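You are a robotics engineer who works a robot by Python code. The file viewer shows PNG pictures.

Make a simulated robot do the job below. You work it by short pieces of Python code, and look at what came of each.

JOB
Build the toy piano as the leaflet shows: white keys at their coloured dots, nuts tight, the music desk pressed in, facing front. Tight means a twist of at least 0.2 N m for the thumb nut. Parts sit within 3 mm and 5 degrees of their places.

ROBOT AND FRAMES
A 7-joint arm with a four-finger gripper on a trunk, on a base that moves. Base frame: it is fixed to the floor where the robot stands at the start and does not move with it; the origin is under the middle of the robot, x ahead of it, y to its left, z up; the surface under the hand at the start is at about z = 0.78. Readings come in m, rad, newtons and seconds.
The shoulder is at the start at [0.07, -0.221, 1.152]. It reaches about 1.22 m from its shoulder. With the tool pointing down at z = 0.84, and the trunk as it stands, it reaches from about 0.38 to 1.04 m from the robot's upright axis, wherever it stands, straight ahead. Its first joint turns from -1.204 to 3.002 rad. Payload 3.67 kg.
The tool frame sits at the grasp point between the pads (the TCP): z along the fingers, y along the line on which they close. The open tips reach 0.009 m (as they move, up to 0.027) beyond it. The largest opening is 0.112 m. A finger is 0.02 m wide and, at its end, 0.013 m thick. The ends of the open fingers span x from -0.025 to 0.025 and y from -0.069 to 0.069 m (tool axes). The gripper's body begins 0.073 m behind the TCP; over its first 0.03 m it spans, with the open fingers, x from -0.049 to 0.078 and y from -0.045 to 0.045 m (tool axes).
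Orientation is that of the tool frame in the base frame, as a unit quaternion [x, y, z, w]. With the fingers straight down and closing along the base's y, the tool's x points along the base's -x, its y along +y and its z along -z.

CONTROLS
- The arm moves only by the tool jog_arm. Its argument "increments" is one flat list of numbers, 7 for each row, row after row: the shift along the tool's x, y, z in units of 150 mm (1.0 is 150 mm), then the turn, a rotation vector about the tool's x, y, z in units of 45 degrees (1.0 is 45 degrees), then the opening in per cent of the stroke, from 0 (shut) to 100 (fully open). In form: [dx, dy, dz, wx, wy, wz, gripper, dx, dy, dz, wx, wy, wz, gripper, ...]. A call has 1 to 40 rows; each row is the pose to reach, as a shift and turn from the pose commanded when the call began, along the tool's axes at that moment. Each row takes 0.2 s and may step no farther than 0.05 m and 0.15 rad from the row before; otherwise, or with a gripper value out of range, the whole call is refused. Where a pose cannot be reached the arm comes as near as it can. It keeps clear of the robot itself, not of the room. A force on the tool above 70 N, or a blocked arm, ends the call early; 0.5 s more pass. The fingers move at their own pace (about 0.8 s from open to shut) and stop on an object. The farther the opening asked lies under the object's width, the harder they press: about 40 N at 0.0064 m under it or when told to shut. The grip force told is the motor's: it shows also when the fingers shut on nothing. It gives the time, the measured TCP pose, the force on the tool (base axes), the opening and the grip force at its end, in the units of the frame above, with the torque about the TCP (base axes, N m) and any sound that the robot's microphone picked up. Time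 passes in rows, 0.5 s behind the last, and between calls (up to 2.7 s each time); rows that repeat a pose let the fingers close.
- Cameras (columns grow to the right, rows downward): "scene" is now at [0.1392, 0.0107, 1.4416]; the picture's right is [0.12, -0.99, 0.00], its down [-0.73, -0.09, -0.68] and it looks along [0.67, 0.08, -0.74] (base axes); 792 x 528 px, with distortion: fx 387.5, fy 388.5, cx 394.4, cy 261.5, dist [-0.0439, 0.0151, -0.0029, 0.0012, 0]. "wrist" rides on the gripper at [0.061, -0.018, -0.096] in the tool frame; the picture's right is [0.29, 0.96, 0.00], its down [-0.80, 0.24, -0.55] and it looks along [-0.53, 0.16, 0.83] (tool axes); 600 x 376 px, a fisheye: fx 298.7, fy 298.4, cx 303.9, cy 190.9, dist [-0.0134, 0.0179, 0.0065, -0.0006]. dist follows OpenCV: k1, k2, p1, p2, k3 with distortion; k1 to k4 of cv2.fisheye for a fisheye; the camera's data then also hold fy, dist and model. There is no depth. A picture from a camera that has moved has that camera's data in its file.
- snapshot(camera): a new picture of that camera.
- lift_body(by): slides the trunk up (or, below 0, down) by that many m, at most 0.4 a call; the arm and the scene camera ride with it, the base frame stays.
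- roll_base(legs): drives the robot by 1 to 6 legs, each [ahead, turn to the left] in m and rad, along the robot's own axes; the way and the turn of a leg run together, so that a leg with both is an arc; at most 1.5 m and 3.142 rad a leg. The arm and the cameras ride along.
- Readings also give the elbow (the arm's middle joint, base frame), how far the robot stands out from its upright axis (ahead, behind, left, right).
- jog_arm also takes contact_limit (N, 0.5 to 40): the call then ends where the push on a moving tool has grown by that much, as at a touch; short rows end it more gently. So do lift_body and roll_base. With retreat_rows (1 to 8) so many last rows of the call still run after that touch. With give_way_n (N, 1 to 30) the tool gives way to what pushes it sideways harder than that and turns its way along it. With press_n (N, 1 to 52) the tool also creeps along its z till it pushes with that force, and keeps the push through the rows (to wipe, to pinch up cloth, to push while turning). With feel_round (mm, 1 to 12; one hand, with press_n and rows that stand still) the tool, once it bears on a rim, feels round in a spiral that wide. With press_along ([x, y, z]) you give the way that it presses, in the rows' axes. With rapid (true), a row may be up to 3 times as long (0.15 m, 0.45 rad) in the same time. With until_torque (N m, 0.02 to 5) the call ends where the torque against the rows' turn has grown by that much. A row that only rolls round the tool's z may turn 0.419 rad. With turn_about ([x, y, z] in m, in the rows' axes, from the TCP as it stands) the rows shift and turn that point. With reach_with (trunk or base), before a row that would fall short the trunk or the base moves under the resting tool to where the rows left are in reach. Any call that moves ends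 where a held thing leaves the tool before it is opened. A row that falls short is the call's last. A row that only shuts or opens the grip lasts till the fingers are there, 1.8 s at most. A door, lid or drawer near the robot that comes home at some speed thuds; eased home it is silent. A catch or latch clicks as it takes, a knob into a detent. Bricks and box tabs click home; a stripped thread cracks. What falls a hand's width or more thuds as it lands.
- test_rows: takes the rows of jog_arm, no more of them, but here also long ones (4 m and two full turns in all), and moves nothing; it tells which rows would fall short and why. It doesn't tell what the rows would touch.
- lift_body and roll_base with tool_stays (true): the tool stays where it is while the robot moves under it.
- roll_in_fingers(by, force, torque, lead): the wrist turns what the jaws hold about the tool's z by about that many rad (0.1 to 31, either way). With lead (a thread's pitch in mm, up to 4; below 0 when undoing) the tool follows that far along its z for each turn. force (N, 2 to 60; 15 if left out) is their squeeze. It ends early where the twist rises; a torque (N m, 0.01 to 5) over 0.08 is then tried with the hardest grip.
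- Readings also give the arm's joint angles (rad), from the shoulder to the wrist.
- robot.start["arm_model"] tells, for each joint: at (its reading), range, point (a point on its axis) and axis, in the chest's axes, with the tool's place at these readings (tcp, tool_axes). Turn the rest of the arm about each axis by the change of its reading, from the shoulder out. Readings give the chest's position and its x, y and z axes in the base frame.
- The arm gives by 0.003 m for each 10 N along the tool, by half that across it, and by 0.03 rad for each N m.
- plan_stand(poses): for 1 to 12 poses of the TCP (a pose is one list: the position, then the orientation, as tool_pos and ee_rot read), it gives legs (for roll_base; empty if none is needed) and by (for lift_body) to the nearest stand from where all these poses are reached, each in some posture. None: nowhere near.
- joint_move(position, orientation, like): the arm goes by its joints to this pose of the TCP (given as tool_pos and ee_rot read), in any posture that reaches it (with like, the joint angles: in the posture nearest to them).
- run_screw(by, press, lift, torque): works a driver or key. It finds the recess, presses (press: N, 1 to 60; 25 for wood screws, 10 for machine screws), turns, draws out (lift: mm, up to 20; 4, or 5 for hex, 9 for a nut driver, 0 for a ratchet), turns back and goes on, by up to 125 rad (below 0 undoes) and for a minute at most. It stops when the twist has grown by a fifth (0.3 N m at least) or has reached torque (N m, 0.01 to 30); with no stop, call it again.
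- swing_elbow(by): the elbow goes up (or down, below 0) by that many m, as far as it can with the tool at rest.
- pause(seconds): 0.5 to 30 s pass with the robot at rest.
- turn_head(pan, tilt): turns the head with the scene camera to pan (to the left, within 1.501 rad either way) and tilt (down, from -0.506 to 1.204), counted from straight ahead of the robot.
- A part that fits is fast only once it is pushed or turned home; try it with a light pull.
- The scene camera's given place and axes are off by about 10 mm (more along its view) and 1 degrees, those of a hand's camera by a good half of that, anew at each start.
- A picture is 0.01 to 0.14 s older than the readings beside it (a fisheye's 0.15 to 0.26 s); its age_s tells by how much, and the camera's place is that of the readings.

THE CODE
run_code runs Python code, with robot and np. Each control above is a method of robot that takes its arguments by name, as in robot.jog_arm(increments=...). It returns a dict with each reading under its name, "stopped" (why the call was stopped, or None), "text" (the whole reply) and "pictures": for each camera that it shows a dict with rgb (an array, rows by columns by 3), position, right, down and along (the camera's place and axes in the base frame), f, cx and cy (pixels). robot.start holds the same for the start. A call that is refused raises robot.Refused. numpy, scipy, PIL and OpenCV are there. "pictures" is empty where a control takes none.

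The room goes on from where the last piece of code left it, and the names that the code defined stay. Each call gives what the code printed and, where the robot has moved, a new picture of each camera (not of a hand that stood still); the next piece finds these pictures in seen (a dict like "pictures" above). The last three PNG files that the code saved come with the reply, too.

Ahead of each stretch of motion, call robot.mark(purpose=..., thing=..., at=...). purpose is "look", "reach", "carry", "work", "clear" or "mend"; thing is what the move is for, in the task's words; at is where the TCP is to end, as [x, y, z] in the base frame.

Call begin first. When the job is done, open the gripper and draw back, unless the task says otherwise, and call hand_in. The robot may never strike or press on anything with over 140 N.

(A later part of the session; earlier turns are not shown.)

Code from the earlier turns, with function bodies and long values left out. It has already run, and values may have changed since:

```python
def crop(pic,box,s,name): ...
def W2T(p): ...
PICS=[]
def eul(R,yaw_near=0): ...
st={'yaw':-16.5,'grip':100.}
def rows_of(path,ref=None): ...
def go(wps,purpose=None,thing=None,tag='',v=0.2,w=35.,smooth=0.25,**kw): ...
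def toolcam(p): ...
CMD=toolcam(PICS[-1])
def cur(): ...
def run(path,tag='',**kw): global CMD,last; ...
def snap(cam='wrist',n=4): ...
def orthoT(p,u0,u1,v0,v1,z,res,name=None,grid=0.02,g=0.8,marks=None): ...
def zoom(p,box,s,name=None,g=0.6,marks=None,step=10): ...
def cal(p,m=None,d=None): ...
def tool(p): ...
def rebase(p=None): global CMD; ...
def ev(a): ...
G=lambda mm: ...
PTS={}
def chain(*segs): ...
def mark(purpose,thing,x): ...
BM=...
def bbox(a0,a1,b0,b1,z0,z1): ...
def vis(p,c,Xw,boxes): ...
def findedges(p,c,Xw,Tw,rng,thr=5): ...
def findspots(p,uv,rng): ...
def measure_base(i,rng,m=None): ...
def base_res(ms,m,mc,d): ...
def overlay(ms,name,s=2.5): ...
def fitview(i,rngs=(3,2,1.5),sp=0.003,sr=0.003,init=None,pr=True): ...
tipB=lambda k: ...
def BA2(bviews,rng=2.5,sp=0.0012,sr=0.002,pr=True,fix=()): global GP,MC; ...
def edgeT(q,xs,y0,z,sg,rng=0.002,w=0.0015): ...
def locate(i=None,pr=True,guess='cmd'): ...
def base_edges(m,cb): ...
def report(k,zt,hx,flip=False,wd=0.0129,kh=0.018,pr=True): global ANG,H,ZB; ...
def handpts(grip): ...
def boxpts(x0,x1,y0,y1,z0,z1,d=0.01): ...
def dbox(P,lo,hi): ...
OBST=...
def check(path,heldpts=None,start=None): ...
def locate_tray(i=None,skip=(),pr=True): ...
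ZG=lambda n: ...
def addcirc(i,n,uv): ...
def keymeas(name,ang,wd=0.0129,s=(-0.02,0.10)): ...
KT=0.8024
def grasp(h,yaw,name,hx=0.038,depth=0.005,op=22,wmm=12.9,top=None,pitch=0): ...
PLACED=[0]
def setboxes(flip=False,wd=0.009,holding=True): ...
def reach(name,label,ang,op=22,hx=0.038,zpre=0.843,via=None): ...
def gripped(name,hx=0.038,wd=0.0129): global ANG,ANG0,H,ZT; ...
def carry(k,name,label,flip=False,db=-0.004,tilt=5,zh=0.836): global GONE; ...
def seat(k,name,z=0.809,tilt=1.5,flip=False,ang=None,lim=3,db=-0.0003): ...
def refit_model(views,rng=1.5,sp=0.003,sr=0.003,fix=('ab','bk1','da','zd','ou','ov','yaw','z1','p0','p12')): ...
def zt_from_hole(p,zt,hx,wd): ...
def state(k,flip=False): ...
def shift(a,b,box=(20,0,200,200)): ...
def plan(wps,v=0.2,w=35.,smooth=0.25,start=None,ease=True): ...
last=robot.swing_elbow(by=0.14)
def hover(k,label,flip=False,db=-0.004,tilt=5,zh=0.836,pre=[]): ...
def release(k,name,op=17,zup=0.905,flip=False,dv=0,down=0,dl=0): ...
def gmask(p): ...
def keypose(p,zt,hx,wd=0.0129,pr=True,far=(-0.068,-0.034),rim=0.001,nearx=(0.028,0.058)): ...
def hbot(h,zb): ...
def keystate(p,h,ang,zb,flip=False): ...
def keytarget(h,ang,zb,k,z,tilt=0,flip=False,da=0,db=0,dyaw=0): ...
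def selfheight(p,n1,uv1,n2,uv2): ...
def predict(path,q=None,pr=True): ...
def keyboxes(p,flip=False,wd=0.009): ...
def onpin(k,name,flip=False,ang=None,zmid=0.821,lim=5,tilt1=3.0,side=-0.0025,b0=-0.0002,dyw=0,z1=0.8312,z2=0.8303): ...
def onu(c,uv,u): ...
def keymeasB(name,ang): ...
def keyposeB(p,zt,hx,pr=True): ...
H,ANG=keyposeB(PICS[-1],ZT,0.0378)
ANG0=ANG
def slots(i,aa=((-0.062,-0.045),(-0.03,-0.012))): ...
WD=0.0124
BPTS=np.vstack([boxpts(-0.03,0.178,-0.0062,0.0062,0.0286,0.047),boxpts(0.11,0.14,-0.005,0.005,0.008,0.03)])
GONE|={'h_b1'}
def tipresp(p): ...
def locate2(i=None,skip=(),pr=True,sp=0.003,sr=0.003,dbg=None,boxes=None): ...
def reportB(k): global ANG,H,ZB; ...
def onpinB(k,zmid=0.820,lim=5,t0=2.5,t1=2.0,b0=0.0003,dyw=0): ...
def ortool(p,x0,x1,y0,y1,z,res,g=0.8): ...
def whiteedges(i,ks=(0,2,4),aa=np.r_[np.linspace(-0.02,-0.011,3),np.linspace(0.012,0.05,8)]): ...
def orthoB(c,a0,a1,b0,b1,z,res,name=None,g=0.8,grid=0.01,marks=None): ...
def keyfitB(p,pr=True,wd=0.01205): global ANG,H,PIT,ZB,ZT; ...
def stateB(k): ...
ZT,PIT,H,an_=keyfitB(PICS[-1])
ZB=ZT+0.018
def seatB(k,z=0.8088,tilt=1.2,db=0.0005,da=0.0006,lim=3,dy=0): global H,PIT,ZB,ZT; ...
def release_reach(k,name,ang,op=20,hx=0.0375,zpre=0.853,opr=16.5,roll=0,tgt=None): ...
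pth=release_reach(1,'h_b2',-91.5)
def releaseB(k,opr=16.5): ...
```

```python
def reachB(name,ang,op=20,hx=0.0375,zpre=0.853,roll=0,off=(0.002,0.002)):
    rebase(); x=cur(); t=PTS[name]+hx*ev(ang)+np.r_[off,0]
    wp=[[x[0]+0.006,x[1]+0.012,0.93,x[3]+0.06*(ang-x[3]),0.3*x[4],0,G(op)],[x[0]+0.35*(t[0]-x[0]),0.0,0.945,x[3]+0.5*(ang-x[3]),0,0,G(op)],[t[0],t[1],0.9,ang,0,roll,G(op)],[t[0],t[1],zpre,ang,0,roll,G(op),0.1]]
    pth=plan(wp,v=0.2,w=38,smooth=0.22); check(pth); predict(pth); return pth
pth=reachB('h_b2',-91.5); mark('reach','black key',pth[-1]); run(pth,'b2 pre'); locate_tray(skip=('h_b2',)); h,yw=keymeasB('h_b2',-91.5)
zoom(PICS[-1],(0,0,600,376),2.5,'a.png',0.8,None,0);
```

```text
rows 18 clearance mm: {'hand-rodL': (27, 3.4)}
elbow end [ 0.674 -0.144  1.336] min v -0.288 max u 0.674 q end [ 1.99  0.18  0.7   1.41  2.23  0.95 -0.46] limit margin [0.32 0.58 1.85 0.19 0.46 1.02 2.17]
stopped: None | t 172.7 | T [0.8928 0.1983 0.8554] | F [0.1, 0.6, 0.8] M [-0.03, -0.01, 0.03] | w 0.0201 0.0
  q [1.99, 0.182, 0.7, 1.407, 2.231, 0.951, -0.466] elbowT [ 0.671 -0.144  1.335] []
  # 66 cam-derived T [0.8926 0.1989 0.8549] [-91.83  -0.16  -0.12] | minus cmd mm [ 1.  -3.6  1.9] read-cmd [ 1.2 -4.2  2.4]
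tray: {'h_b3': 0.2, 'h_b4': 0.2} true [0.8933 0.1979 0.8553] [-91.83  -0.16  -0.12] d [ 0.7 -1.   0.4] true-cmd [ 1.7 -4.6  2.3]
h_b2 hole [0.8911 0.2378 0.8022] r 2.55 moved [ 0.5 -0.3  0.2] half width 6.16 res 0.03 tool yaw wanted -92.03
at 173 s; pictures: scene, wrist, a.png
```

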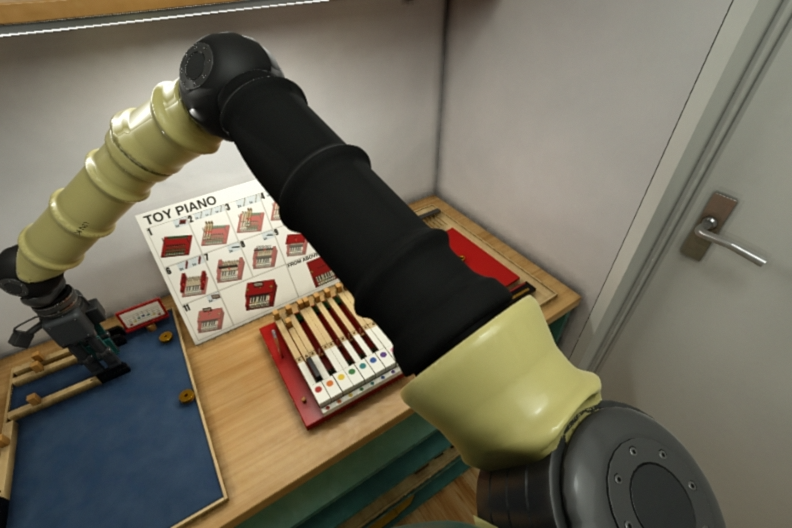

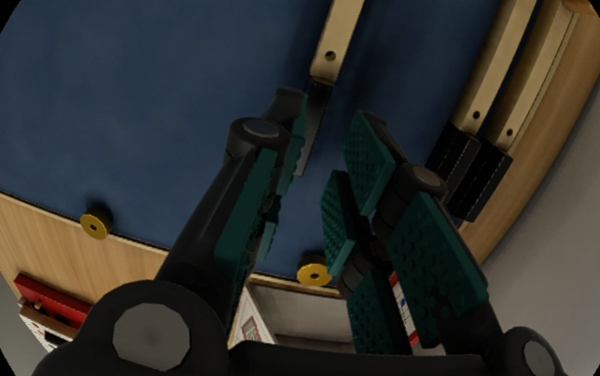

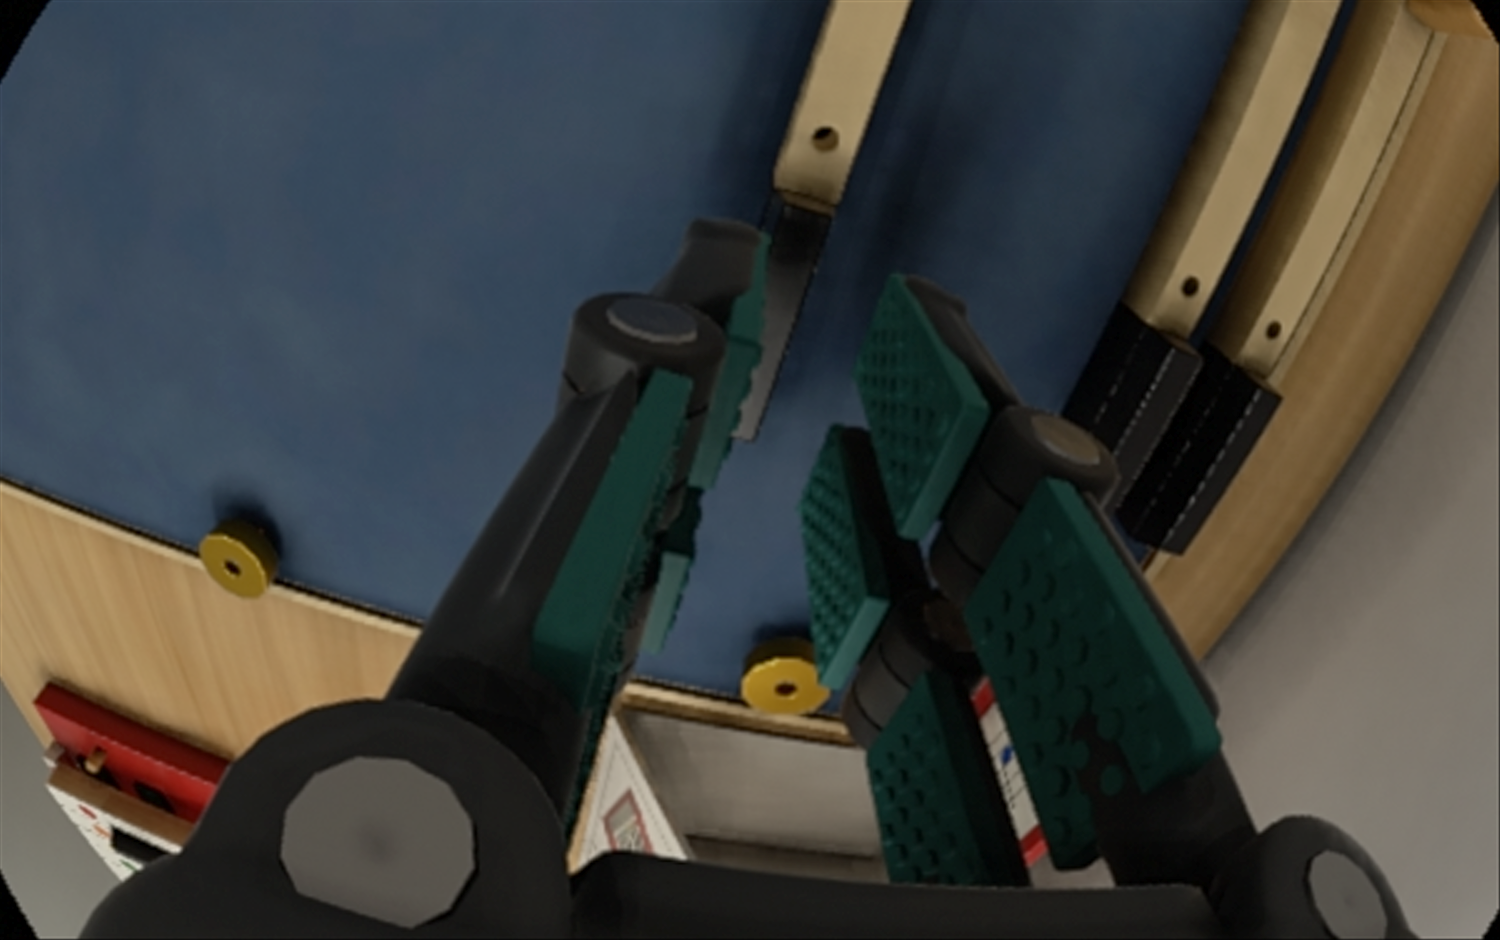

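```python
def gripB(h,yw,name):
    global ZT,PIT,H,ANG,ZB,ANG0
    grasp(h,yw,'black key',hx=0.0375,depth=-0.002,wmm=11,op=20); GONE.add(name); locate_tray(skip=(name,))
    p=PICS[-1]; t,R=tool(p); ZT=0.0286; PIT=eul(R,st['yaw'])[1]; H=np.array([0.0375,0,ZT]); print('zt by pose',t[2]-KT,'pitch',PIT)
    print(keyfitB(p)); H,ANG=keyposeB(p,ZT,0.0375); ZB=ZT+0.018
gripB(h,yw,'h_b2'); zoom(PICS[-1],(0,0,600,376),2.5,'a.png',0.8,None,0);
```

```text
stopped: None | t 174.5 | T [0.8882 0.2007 0.831 ] | F [-0.7, -0.4, 0.6] M [0.01, -0.04, 0.0] | w 0.0115 39.9
  q [1.963, 0.173, 0.693, 1.407, 2.215, 0.925, -0.45] elbowT [ 0.677 -0.139  1.323] ['mean force: [0.11, 0.29, 0.07]']
  # 67 cam-derived T [0.8874 0.201  0.8319] [-91.77  -0.12  -0.02] | minus cmd mm [-2.4  0.7  0.3] read-cmd [-1.6  0.4 -0.6]
tray: {'h_b3': 0.3, 'h_b4': 0.3} true [0.888  0.2003 0.832 ] [-91.77  -0.12  -0.02] d [ 0.5 -0.8  0.1] true-cmd [-1.8 -0.   0.4]
zt by pose 0.029577591509993617 pitch -0.1229512768003734
zt 26.89 pit 1.35 y0 -0.22 yaw -0.01 hole [38.08 -0.28 26.01] r 2.52 mad 0.42
(np.float64(0.026893996491100025), np.float64(1.351718675186899), array([ 0.0381, -0.0003,  0.026 ]), np.float64(-0.014490050463363763))
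hole [37.68  0.2  28.68] r 2.58 edge 6.43 edge yaw 0.24
at 175 s; pictures: scene, wrist, a.png
```

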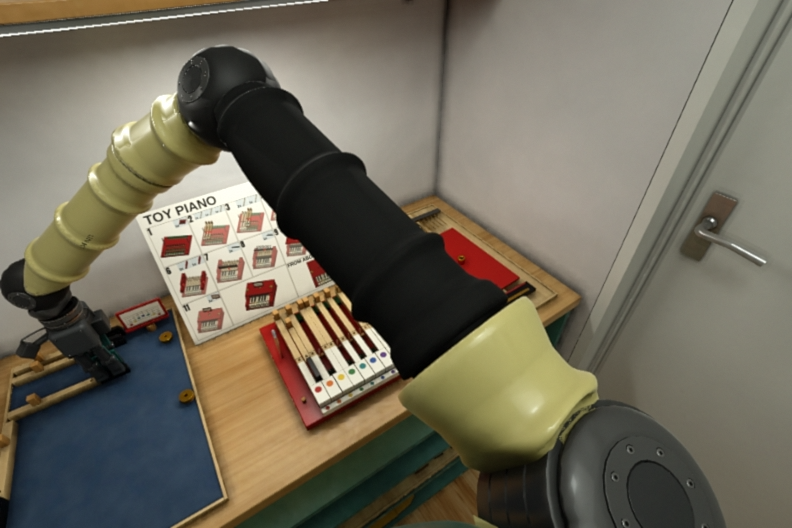

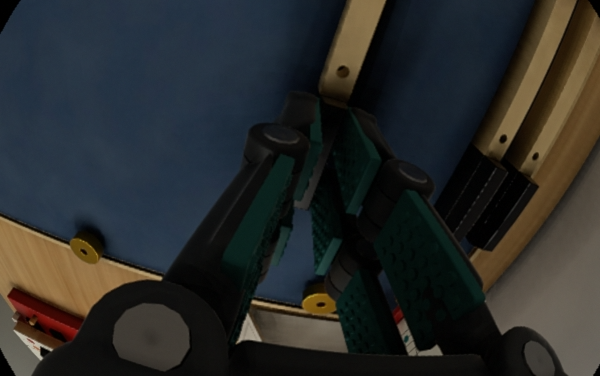

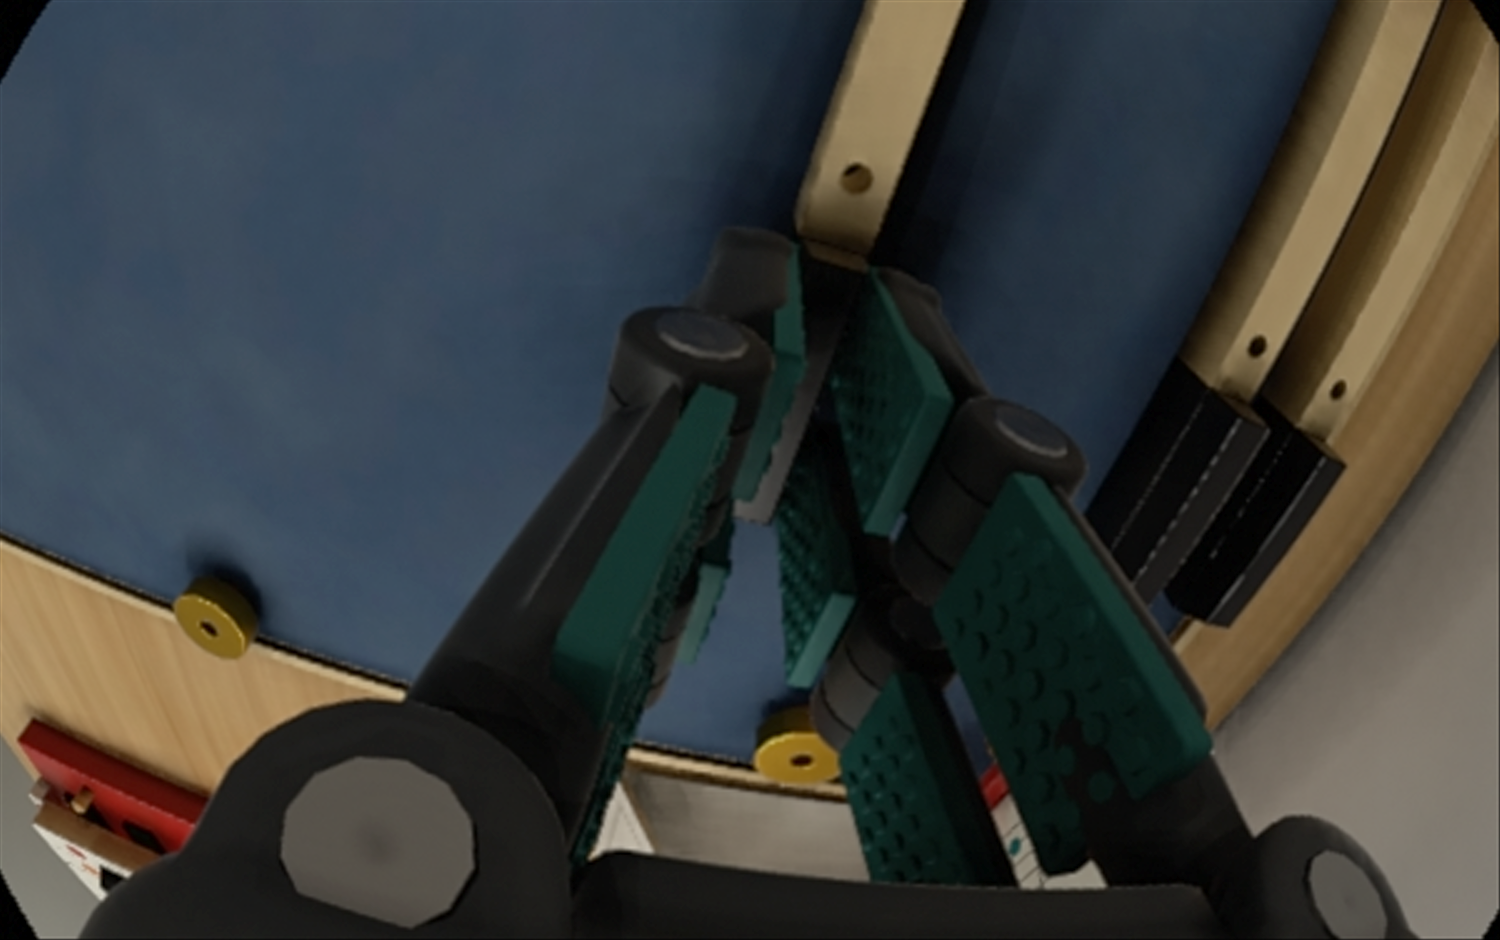

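```python
ZT=0.0282; ZB=ZT+0.018
def carryB(k,off=(-0.0015,-0.002),zh=0.841,tilt=4,pre=None,do=True):
    rebase(); x=cur(); tg=keytarget(H,ANG,ZB,k,zh,tilt=tilt,flip=True,da=off[0],db=off[1]); y0,y1=x[3],tg[3]
    wp=(pre or [[x[0],x[1],0.872,y0,0,0,None,0.12]])+[[0.5*(x[0]+0.66),0.10,0.95,y0+0.25*(y1-y0),0,0,None],[0.665,min(-0.07,tg[1]+0.09),0.965,y0+0.78*(y1-y0),0,0,None],[tg[0],tg[1],0.945,y1,0.5*tg[4],0,None],tg+[None,0.09]]
    pth=plan(wp,v=0.2,w=38); check(pth,BPTS); predict(pth)
    if do: mark('carry','black key',pth[-1]); run(pth,'black hover'); ms=reportB(k); print(keyfitB(PICS[-1]))
    return pth
carryB(3,do=False);
```

```text
rows 21 clearance mm: {'held-wallL': (28, 0.0), 'held-rodL': (23, 14.5)}
elbow end [ 0.502 -0.231  1.567] min v -0.311 max u 0.677 q end [ 2.6   0.21 -0.11  2.4   2.27  0.17  0.95] limit margin [0.23 0.58 1.86 0.12 0.52 1.05 2.05]
at 175 s; pictures: none, as the robot has not moved
```

```python
carryB(3); orthoB(cal(PICS[-1]),-0.03,0.06,BM['p3']-0.05,BM['p3']+0.05,0.8244,0.0001,'a.png');
```

```text
rows 21 clearance mm: {'held-wallL': (28, 0.0), 'held-rodL': (23, 14.5)}
elbow end [ 0.502 -0.231  1.567] min v -0.311 max u 0.677 q end [ 2.6   0.21 -0.11  2.4   2.27  0.17  0.95] limit margin [0.23 0.58 1.86 0.12 0.52 1.05 2.05]
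stopped: None | t 179.2 | T [ 0.6361 -0.1682  0.8846] | F [0.1, -0.6, -0.2] M [0.0, 0.05, 0.02] | w 0.0111 39.7
  q [2.599, 0.206, -0.106, 2.396, 2.278, 0.164, 0.944] elbowT [ 0.502 -0.231  1.568] []
  # 68 cam-derived T [ 0.6336 -0.1678  0.8843] [-182.3    -4.01    0.19] | minus cmd mm [-1.3  1.5 -0.2] read-cmd [1.1 1.1 0.1]
located2: edges 44 tips [np.int64(0), np.int64(1), np.int64(2), np.int64(4), np.int64(5), np.int64(6), np.int64(7), np.int64(8), np.int64(9), np.int64(10), np.int64(11)] mad 0.04 tip res [0.1 0.2 0.1 0.2 0.4 0.1 0.5 0.1 0.2 0.1 0.2] 
  true [ 0.6362 -0.1654  0.8848] [-182.3    -4.05    0.09] d [2.5 2.4 0.5] [-0.1  -0.04 -0.  ] true-cmd [1.2 3.9 0.3]
hole [37.87  0.14 28.28] r 2.45 edge 6.17 edge yaw -0.08
>> hole off pin mm [-0.35  2.  ] z 0.8413 yaw -0.10 pitch 3.93  nose off 2.11 tail off 1.77
zt 27.93 pit -0.55 y0 0.13 yaw 0.09 hole [37.87  0.13 28.29] r 2.46 mad 0.43
(np.float64(0.02793211002002266), np.float64(-0.5465257008275045), array([0.0379, 0.0001, 0.0283]), np.float64(0.0861893252252678))
at 179 s; pictures: scene, wrist, a.png
```

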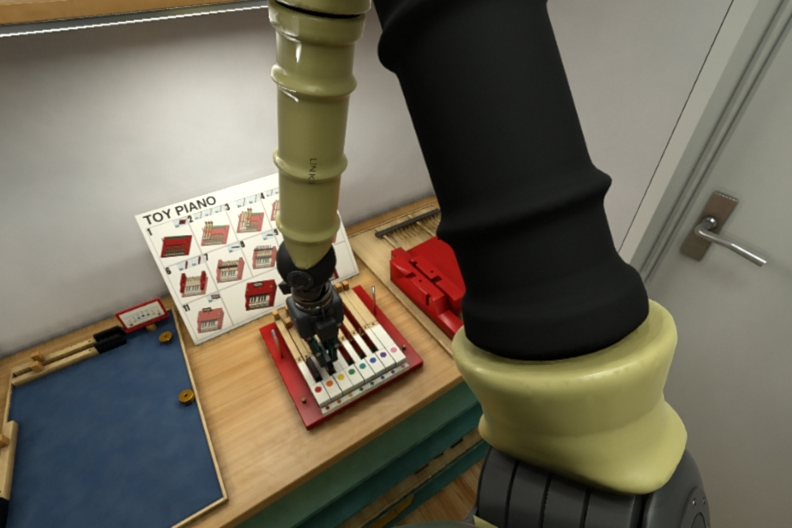

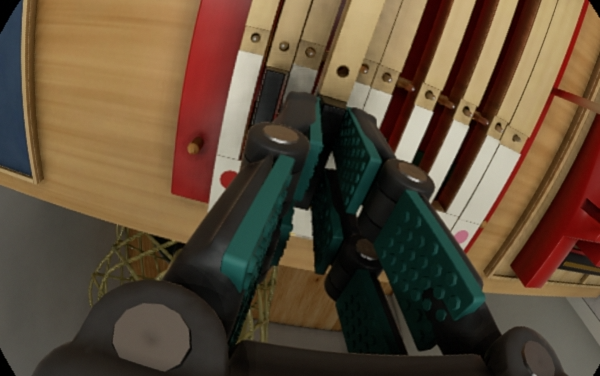

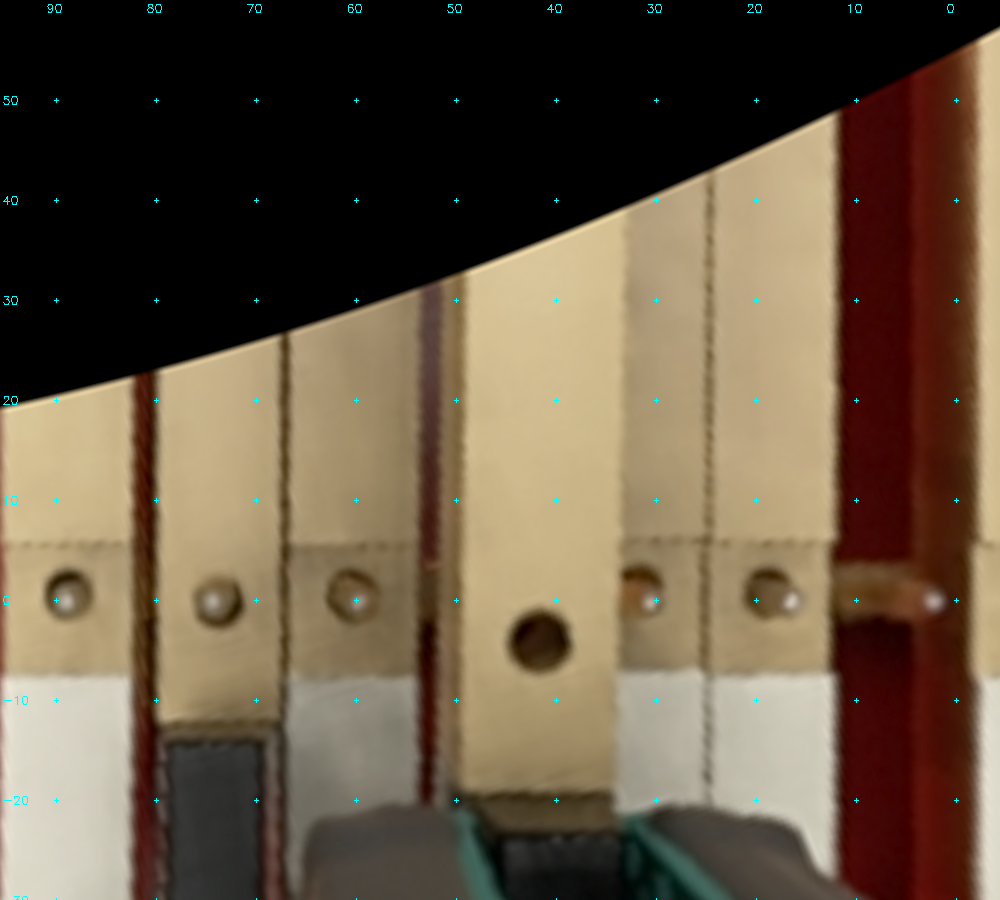

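```python
def lowerB(k,zend=0.8088,lim=4,b0=0.0002,a0=0.0003,dyw=0):
    global ZT,PIT,H,ZB
    rebase(); x=cur()
    Hb,ya,pi_=keystate(PICS[-1],H,ANG,ZB,True); ea,eb=Hb[0],Hb[1]-BM['p%d'%k]
    da,db=a0+np.clip(0.05*ea,-3e-4,3e-4),b0+np.clip(0.05*eb,-3e-4,3e-4); dy=0.3*ya+dyw
    ws=[keytarget(H,ANG,ZB,k,z,tl,True,da+ex,db,dy) for z,tl,ex in((Hb[2]-0.001,pi_,0),(0.8305,2.8,0),(0.822,2.4,0),(zend,1.3,0.0003))]
    for w_ in ws: w_[5]=x[5]*0.5
    go([ws[0]+[None,0.01],ws[1]+[None],ws[2]+[None,0.015],ws[3]+[None]],'carry','black key onto its pins',tag='black seat',v=0.022,smooth=0.08,contact_limit=lim)
    setboxes(True,WD/2+0.0025); ms=locate2(skip=(k,)); print(keyfitB(PICS[-1])); H,_=keyposeB(PICS[-1],ZT,H[0]); stateB(k); print(W2T(last['force']),W2T(last['moment']))
    orthoB(cal(PICS[-1]),-0.03,0.06,BM['p%d'%k]-0.05,BM['p%d'%k]+0.05,0.8244,0.0001,'a.png')
lowerB(3)
```

```text
stopped: None | t 181.5 | T [ 0.6374 -0.1699  0.8537] | F [-0.3, -0.6, 0.0] M [0.0, 0.02, 0.0] | w 0.0111 40.2
  q [2.522, 0.223, -0.096, 2.36, 2.269, 0.171, 0.946] elbowT [ 0.531 -0.229  1.544] []
  # 69 cam-derived T [ 0.6364 -0.1684  0.8538] [-182.27   -1.41   -0.24] | minus cmd mm [-2.7 -1.3 -0.3] read-cmd [-1.7 -2.8 -0.4]
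located2: edges 15 tips [np.int64(0), np.int64(1), np.int64(2), np.int64(4), np.int64(5), np.int64(6), np.int64(7), np.int64(8), np.int64(9), np.int64(10), np.int64(11), np.int64(12)] mad 0.10 tip res [0.  0.1 0.1 0.4 0.3 0.1 0.4 0.2 0.1 0.3 0.  0.5] 
  true [ 0.6396 -0.1678  0.8546] [-182.19   -1.7     0.18] d [3.3 0.6 0.8] [ 0.41 -0.3   0.09] true-cmd [ 0.6 -0.6  0.4]
zt 29.07 pit 0.79 y0 0.07 yaw 0.02 hole [37.8   0.07 28.55] r 2.54 mad 0.08
(np.float64(0.02907406043589899), np.float64(0.7937742884324596), array([0.0378, 0.0001, 0.0285]), np.float64(0.017138409876544688))
hole [37.85  0.01 28.28] r 2.54 edge 6.02 edge yaw 0.30
>> hole bottom off pin mm [ 1.4 -0. ] top [ 0.9  -0.06] z 0.8094 yaw 0.01 pitch 1.57 tail z 0.8127 nose z 0.8076
[-0.4581 -0.4901  0.    ] [0.0057 0.0192 0.    ]
at 182 s; pictures: scene, wrist, a.png
```

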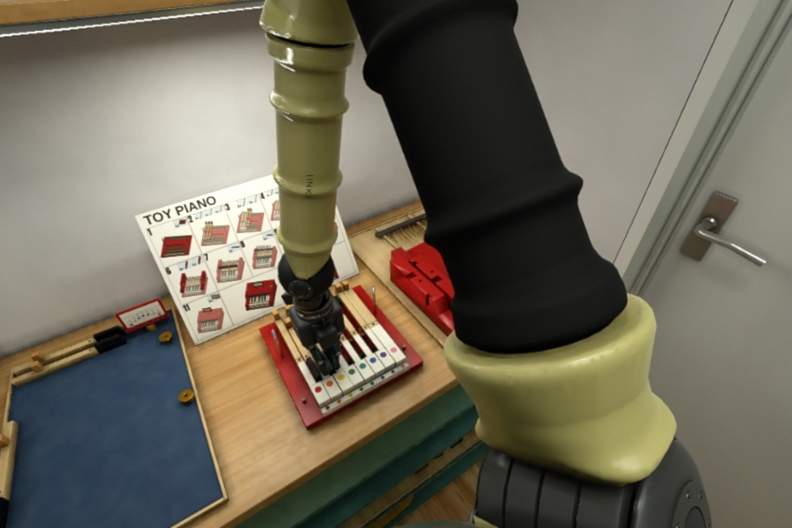

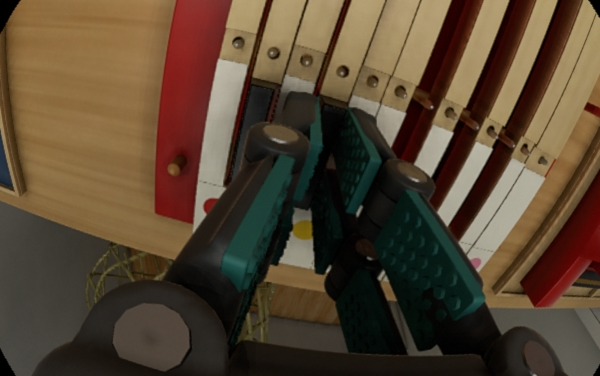

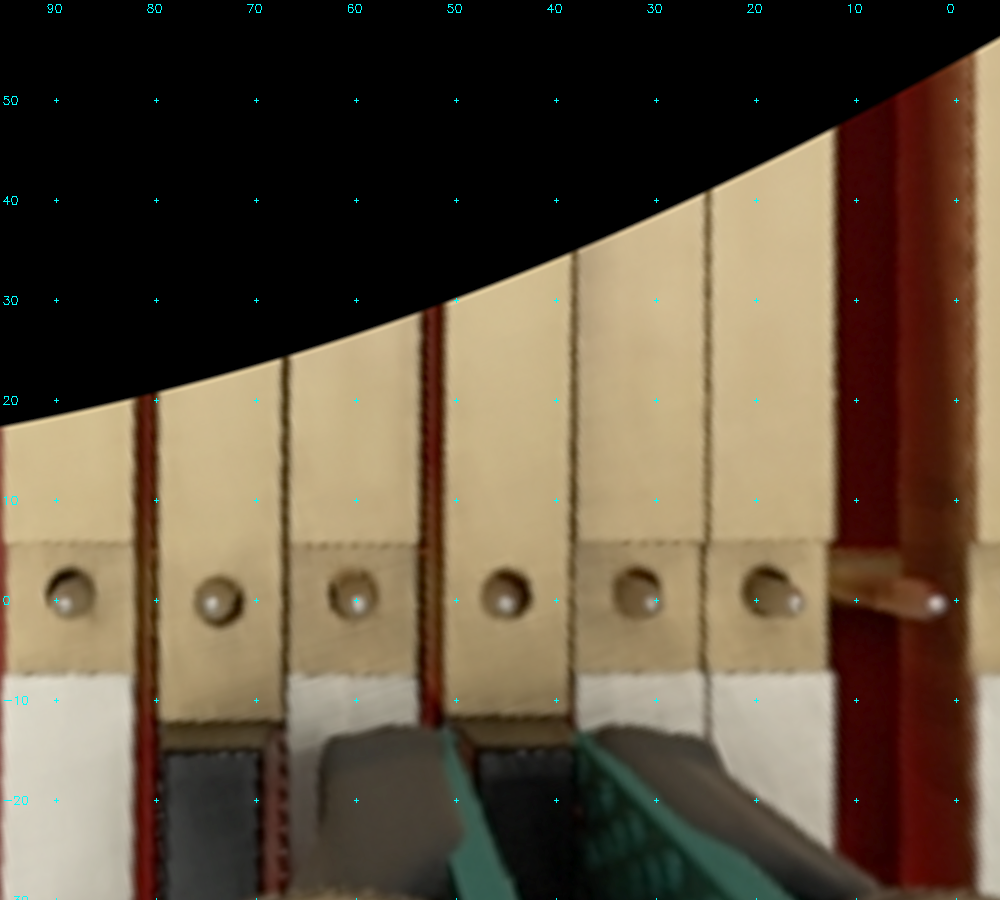

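```python
releaseB(3,15.5)
orthoT(cal(PICS[66]),0.90,1.12,0.10,0.42,0.78,0.0003,'c.png',0.02);
```

```text
stopped: None | t 183.3 | T [ 0.6381 -0.1663  0.9049] | F [-0.5, 0.1, -0.2] M [0.02, 0.03, 0.03] | w 0.0153 0.1
  q [2.648, 0.297, -0.058, 2.363, 2.351, 0.337, 0.857] elbowT [ 0.487 -0.283  1.566] []
  # 70 cam-derived T [ 0.6381 -0.1654  0.9047] [-182.29   -0.58   -0.2 ] | minus cmd mm [-1.5 -0.7 -3.3] read-cmd [-1.5 -1.5 -3.1]
located2: edges 48 tips [np.int64(0), np.int64(1), np.int64(2), np.int64(3), np.int64(4), np.int64(5), np.int64(6), np.int64(7), np.int64(8), np.int64(9), np.int64(10), np.int64(11), np.int64(12)] mad 0.08 tip res [0.  0.3 0.2 0.2 0.3 0.2 0.1 1.8 0.2 0.5 0.3 0.3 0.1] 
  true [ 0.6395 -0.1644  0.9058] [-182.17   -0.62   -0.24] d [1.4 1.  1. ] [-0.04 -0.04  0.11] true-cmd [-0.1  0.4 -2.2]
at 183 s; pictures: scene, wrist, a.png, b.png, c.png
```

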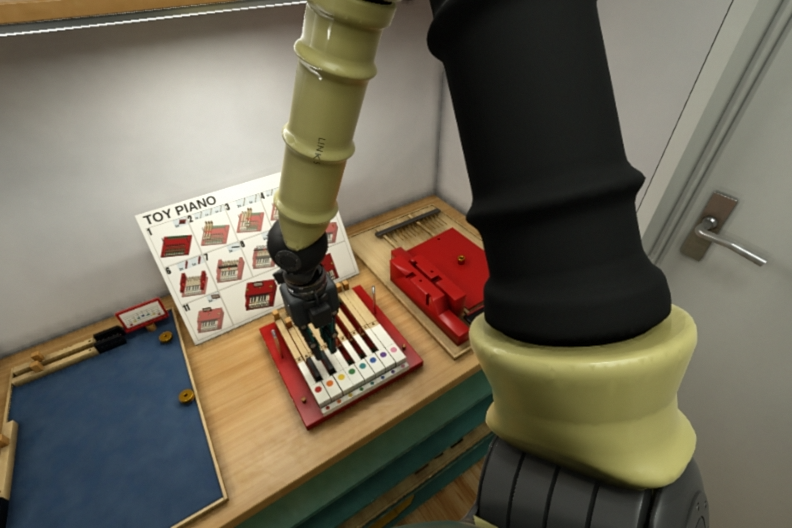

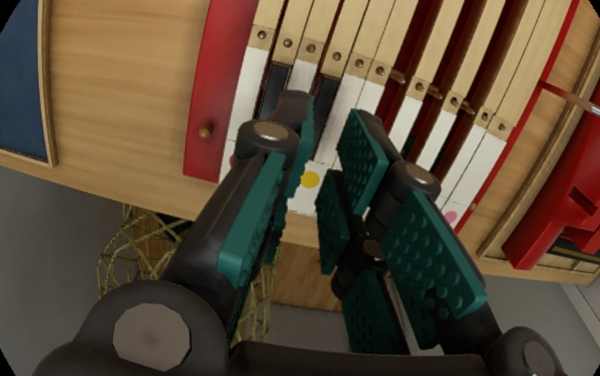

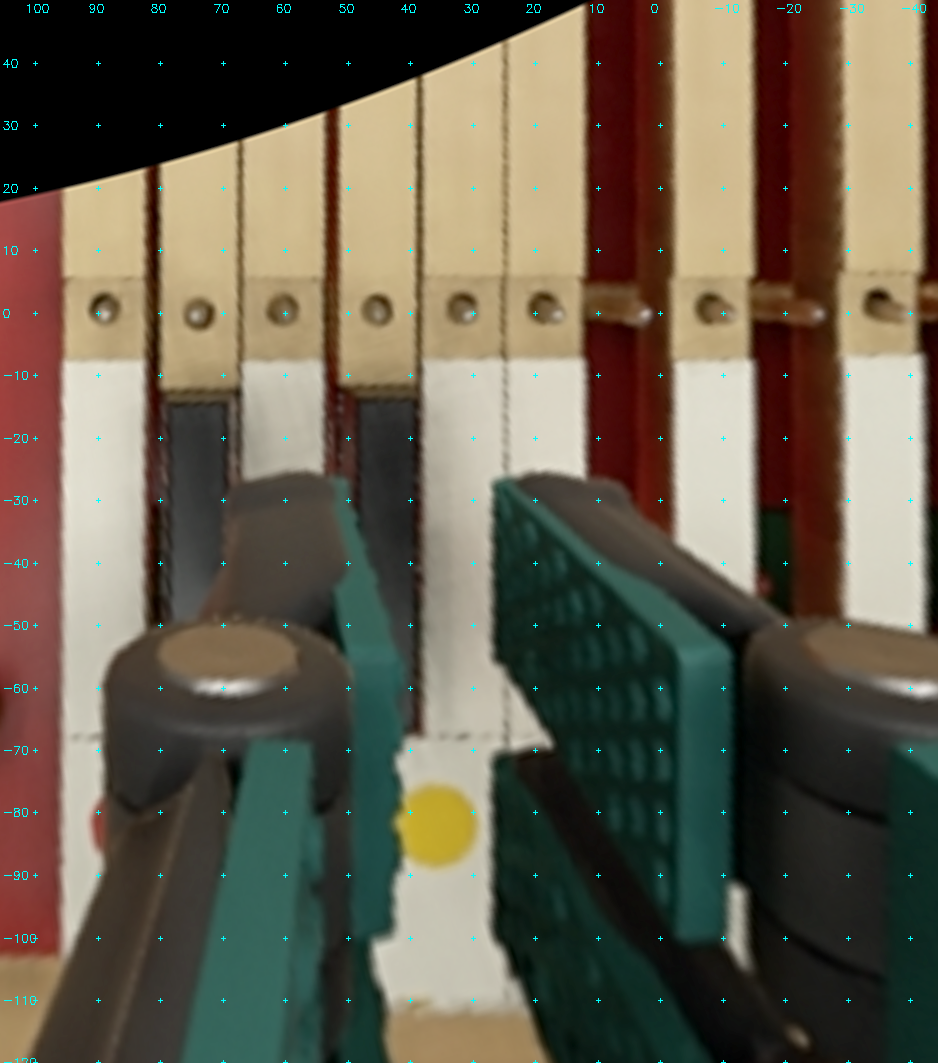

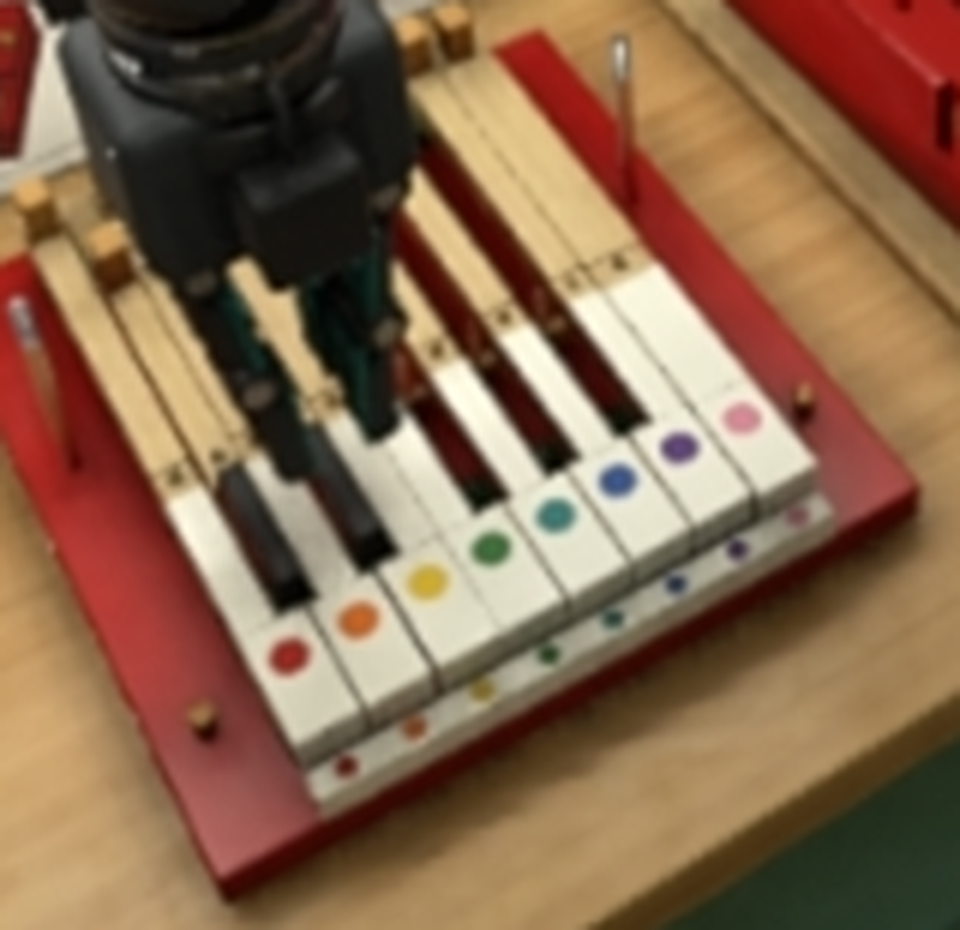

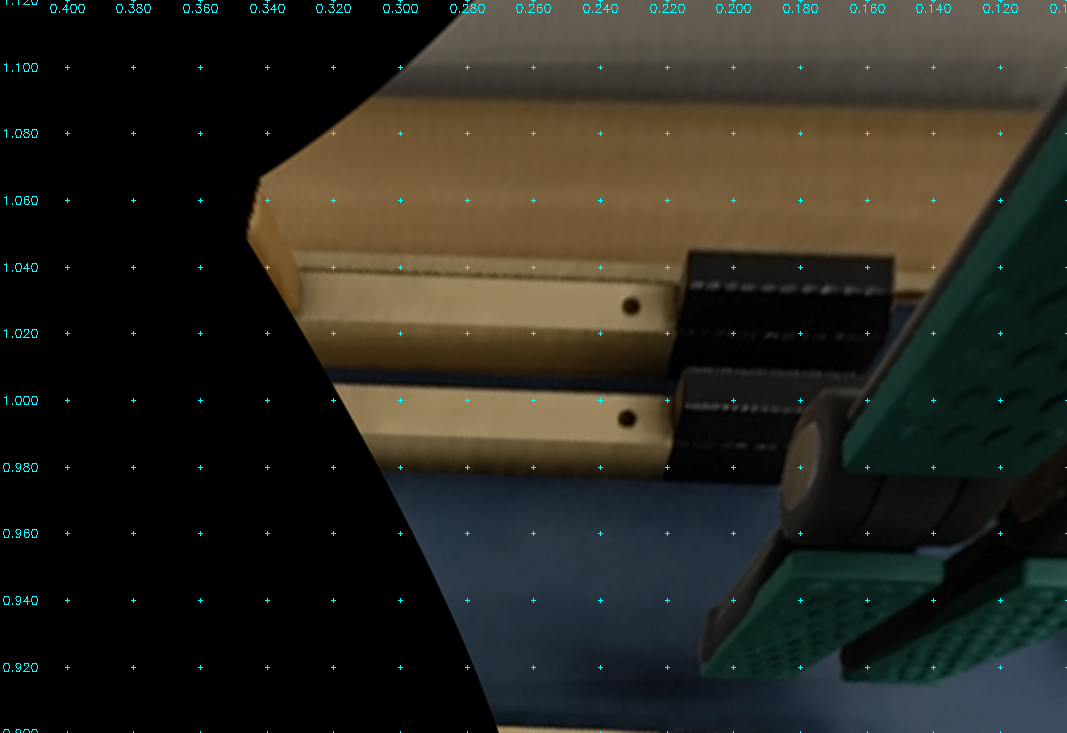

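```python
OBST['wallB']=lambda P:1.082+0.03*P[:,1]-P[:,0]
rebase(); x=cur(); t=PTS['h_b3']+0.0375*ev(-92)+[0.0,0.005,0]; ang=-92; op=17
wp=[[x[0]+0.006,x[1]+0.012,0.93,x[3]+0.06*(ang-x[3]),0.3*x[4],0,G(op)],[0.75,0.02,0.945,x[3]+0.5*(ang-x[3]),0,0,G(op)],[t[0]-0.01,t[1],0.915,ang,0,0,G(op)],[t[0],t[1],0.88,ang,0,0,G(op),0.12],[t[0],t[1],0.853,ang,0,0,G(op),0.1]]
pth=plan(wp,v=0.2,w=38,smooth=0.22); check(pth); predict(pth); print(robot.test_rows(increments=rows_of(pth,CMD))['text'])
```

```text
rows 19 clearance mm: {'hand-desk': (17, 15.4), 'hand-rodL': (24, 3.6)}
elbow end [ 0.688 -0.123  1.284] min v -0.303 max u 0.688 q end [ 1.88  0.15  0.73  1.12  2.27  1.07 -0.63] limit margin [0.3  0.55 1.82 0.16 0.51 0.9  2.18]
every row is in reach
at 183 s; pictures: scene, wrist
```

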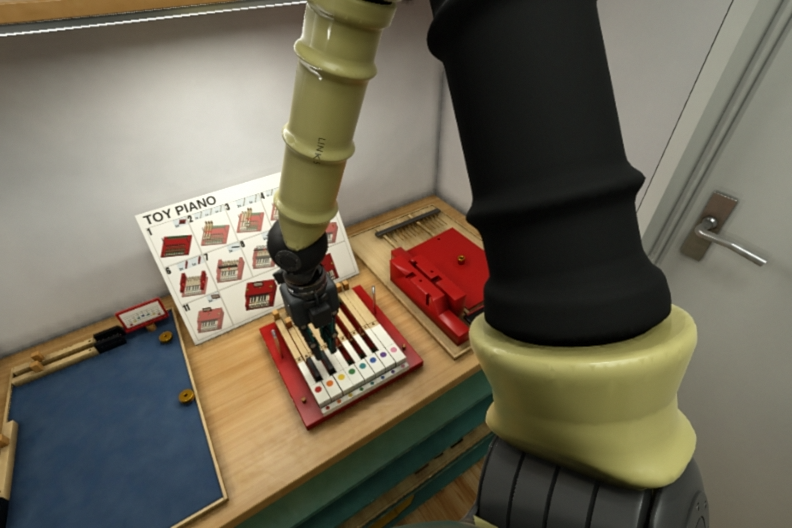

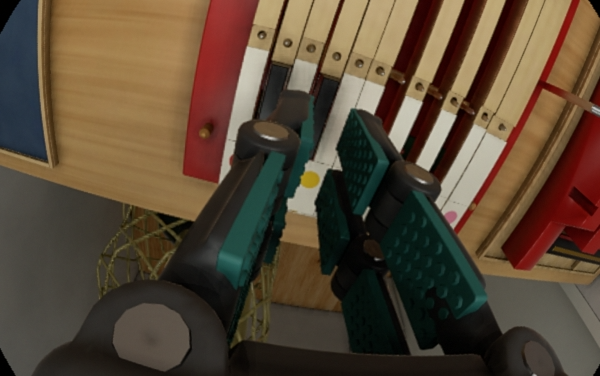

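```python
pth[:,6]=G(15.5); mark('reach','black key',pth[-1]); run(pth,'b3 pre'); locate_tray(); h,yw=keymeasB('h_b3',-92); h4,yw4=keymeasB('h_b4',-92)
zoom(PICS[-1],(0,0,600,376),2.5,'a.png',0.8,None,0);
```

```text
stopped: None | t 187.5 | T [0.9773 0.2005 0.8521] | F [0.0, -0.1, -0.1] M [0.01, -0.01, -0.04] | w 0.0153 0.1
  q [1.874, 0.155, 0.745, 1.121, 2.262, 1.079, -0.625] elbowT [ 0.689 -0.123  1.282] []
  # 71 cam-derived T [0.9745 0.2005 0.8515] [-92.16   0.05   0.26] | minus cmd mm [-2.7 -1.8 -1.5] read-cmd [ 0.1 -1.8 -0.9]
tray: {'h_b3': 0.3, 'h_b4': 0.4} true [0.9773 0.1983 0.8515] [-92.17   0.05   0.26] d [ 2.8 -2.2  0.1] true-cmd [ 0.1 -4.  -1.5]
h_b3 hole [0.9785 0.2349 0.8022] r 2.51 moved [-0.1  0.1  0.2] half width 6.22 res 0.02 tool yaw wanted -92.03
h_b4 hole [1.0075 0.2339 0.8022] r 2.51 moved [-0.1  0.4  0.2] half width 6.19 res 0.02 tool yaw wanted -92.06
at 187 s; pictures: scene, wrist, a.png
```

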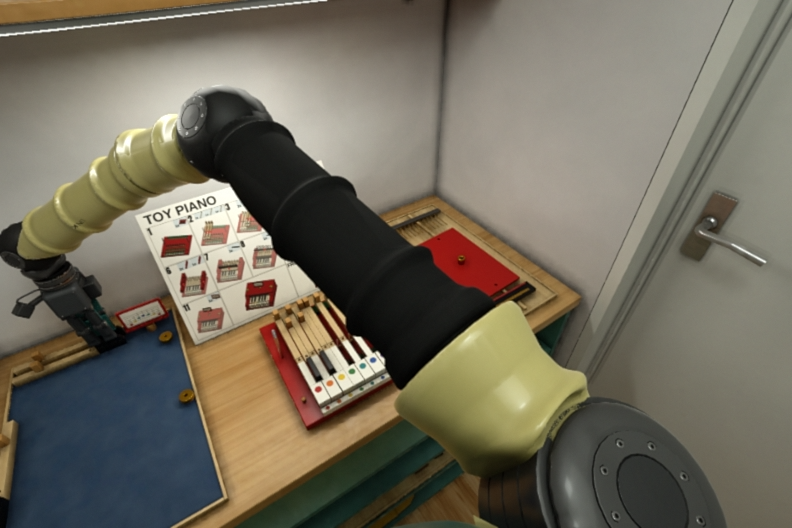

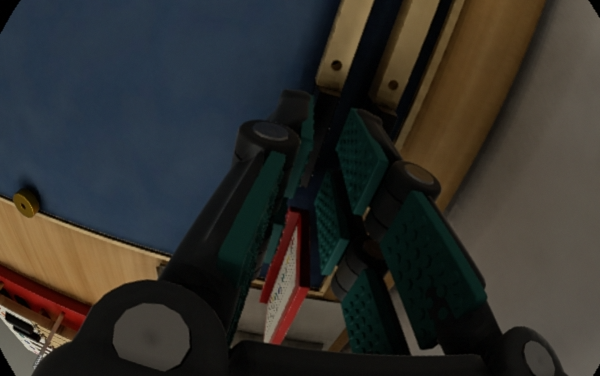

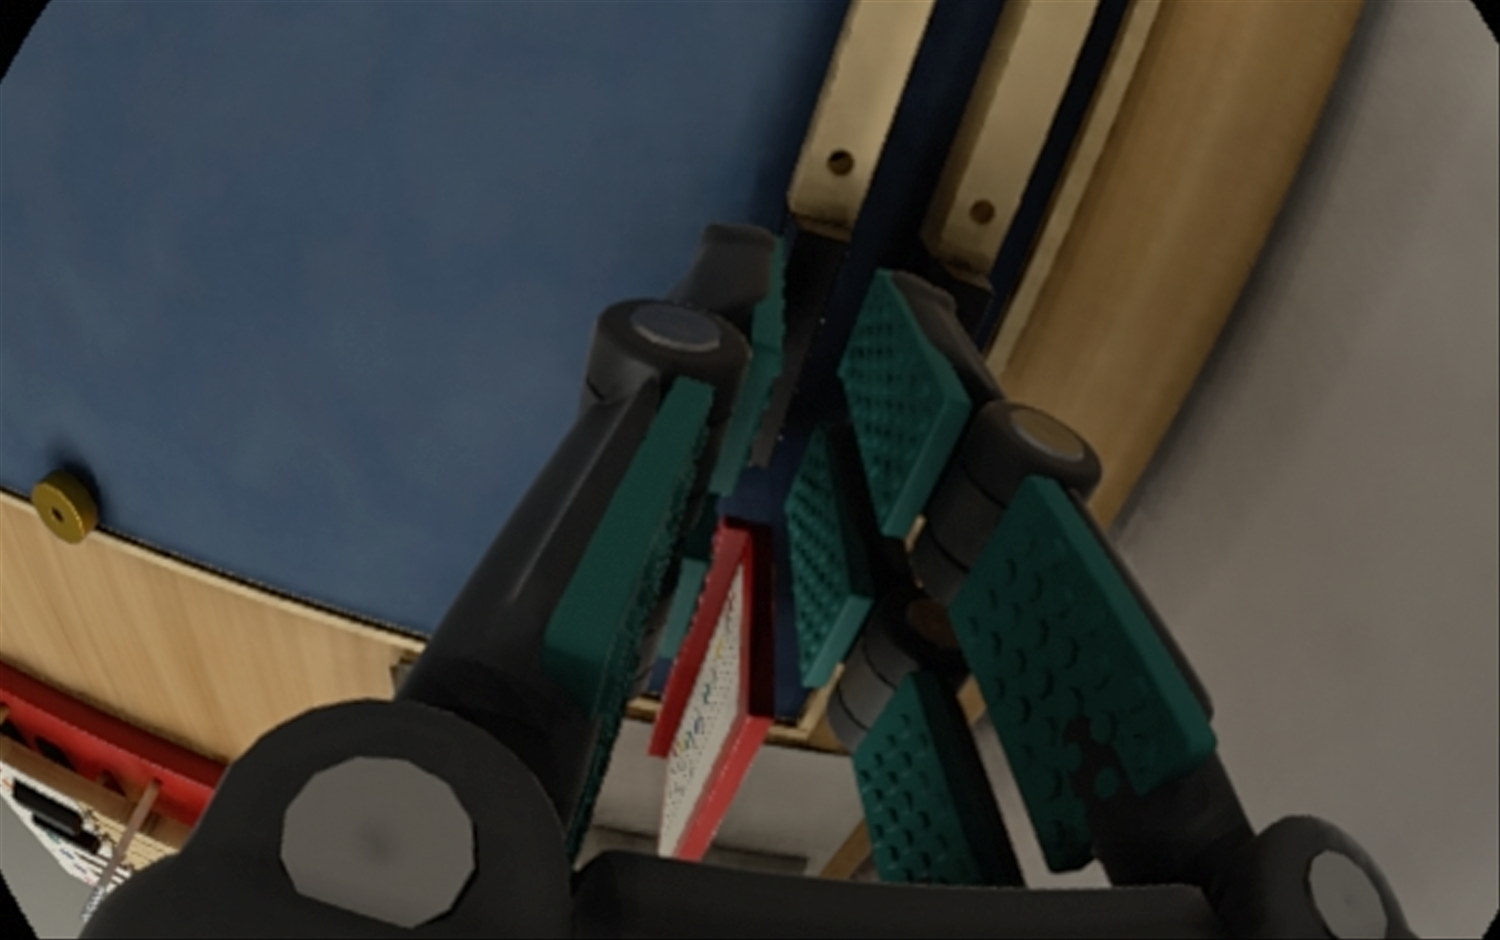

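```python
def gripB(h,yw,name,op=20):
    global ZT,PIT,H,ANG,ZB,ANG0
    grasp(h,yw,'black key',hx=0.0375,depth=-0.0015,wmm=11,op=op); GONE.add(name)
    p=PICS[-1]; t,R=tool(p); ZT=0.0283; PIT=eul(R,st['yaw'])[1]; H=np.array([0.0375,0,ZT]); print('zt by pose',t[2]-KT,'pitch',PIT)
    print(keyfitB(p)); H,ANG=keyposeB(p,ZT,0.0375); ZB=ZT+0.018
    p['d']=np.zeros(6); p['d'][:3]=CMD[0]-toolcam(p)[0]
gripB(h,yw,'h_b3',15.5); zoom(PICS[-1],(0,0,600,376),2.5,'a.png',0.7,None,0)
x=cur(); carryB(6,off=(-0.001,-0.0035),pre=[[x[0],x[1]+0.001,0.865,x[3],0,0,None,0.12],[x[0]-0.06,x[1]+0.002,0.905,x[3],0,0,None]],do=False);
```

```text
stopped: None | t 189.2 | T [0.975  0.1992 0.8312] | F [0.1, 0.1, 0.6] M [0.01, 0.01, -0.01] | w 0.0112 39.7
  q [1.852, 0.154, 0.742, 1.117, 2.25, 1.059, -0.623] elbowT [ 0.691 -0.123  1.267] ['mean force: [0.05, 0.22, 0.74]']
  # 72 cam-derived T [0.9748 0.1989 0.8313] [-92.19   0.     0.27] | minus cmd mm [-2.3  1.5  0.2] read-cmd [-2.1  1.8  0.1]
zt by pose 0.028921882856971393 pitch 0.004950828065800806
zt 25.86 pit 0.97 y0 -0.53 yaw 0.01 hole [37.97 -0.49 25.23] r 2.45 mad 0.40
(np.float64(0.025862071995683675), np.float64(0.9697548142243106), array([ 0.038 , -0.0005,  0.0252]), np.float64(0.011328836130747382))
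hole [37.51  0.04 28.3 ] r 2.51 edge 6.21 edge yaw 0.20
rows 23 clearance mm: {'hand-desk': (12, 0.0), 'held-wallL': (27, 2.2), 'held-desk': (7, 0.0), 'held-rodL': (29, 15.3)}
elbow end [ 0.494 -0.283  1.566] min v -0.362 max u 0.691 q end [ 2.63  0.3  -0.18  2.4   2.13  0.2   0.98] limit margin [0.19 0.56 1.82 0.11 0.59 0.93 2.02]
at 189 s; pictures: scene, wrist, a.png
```

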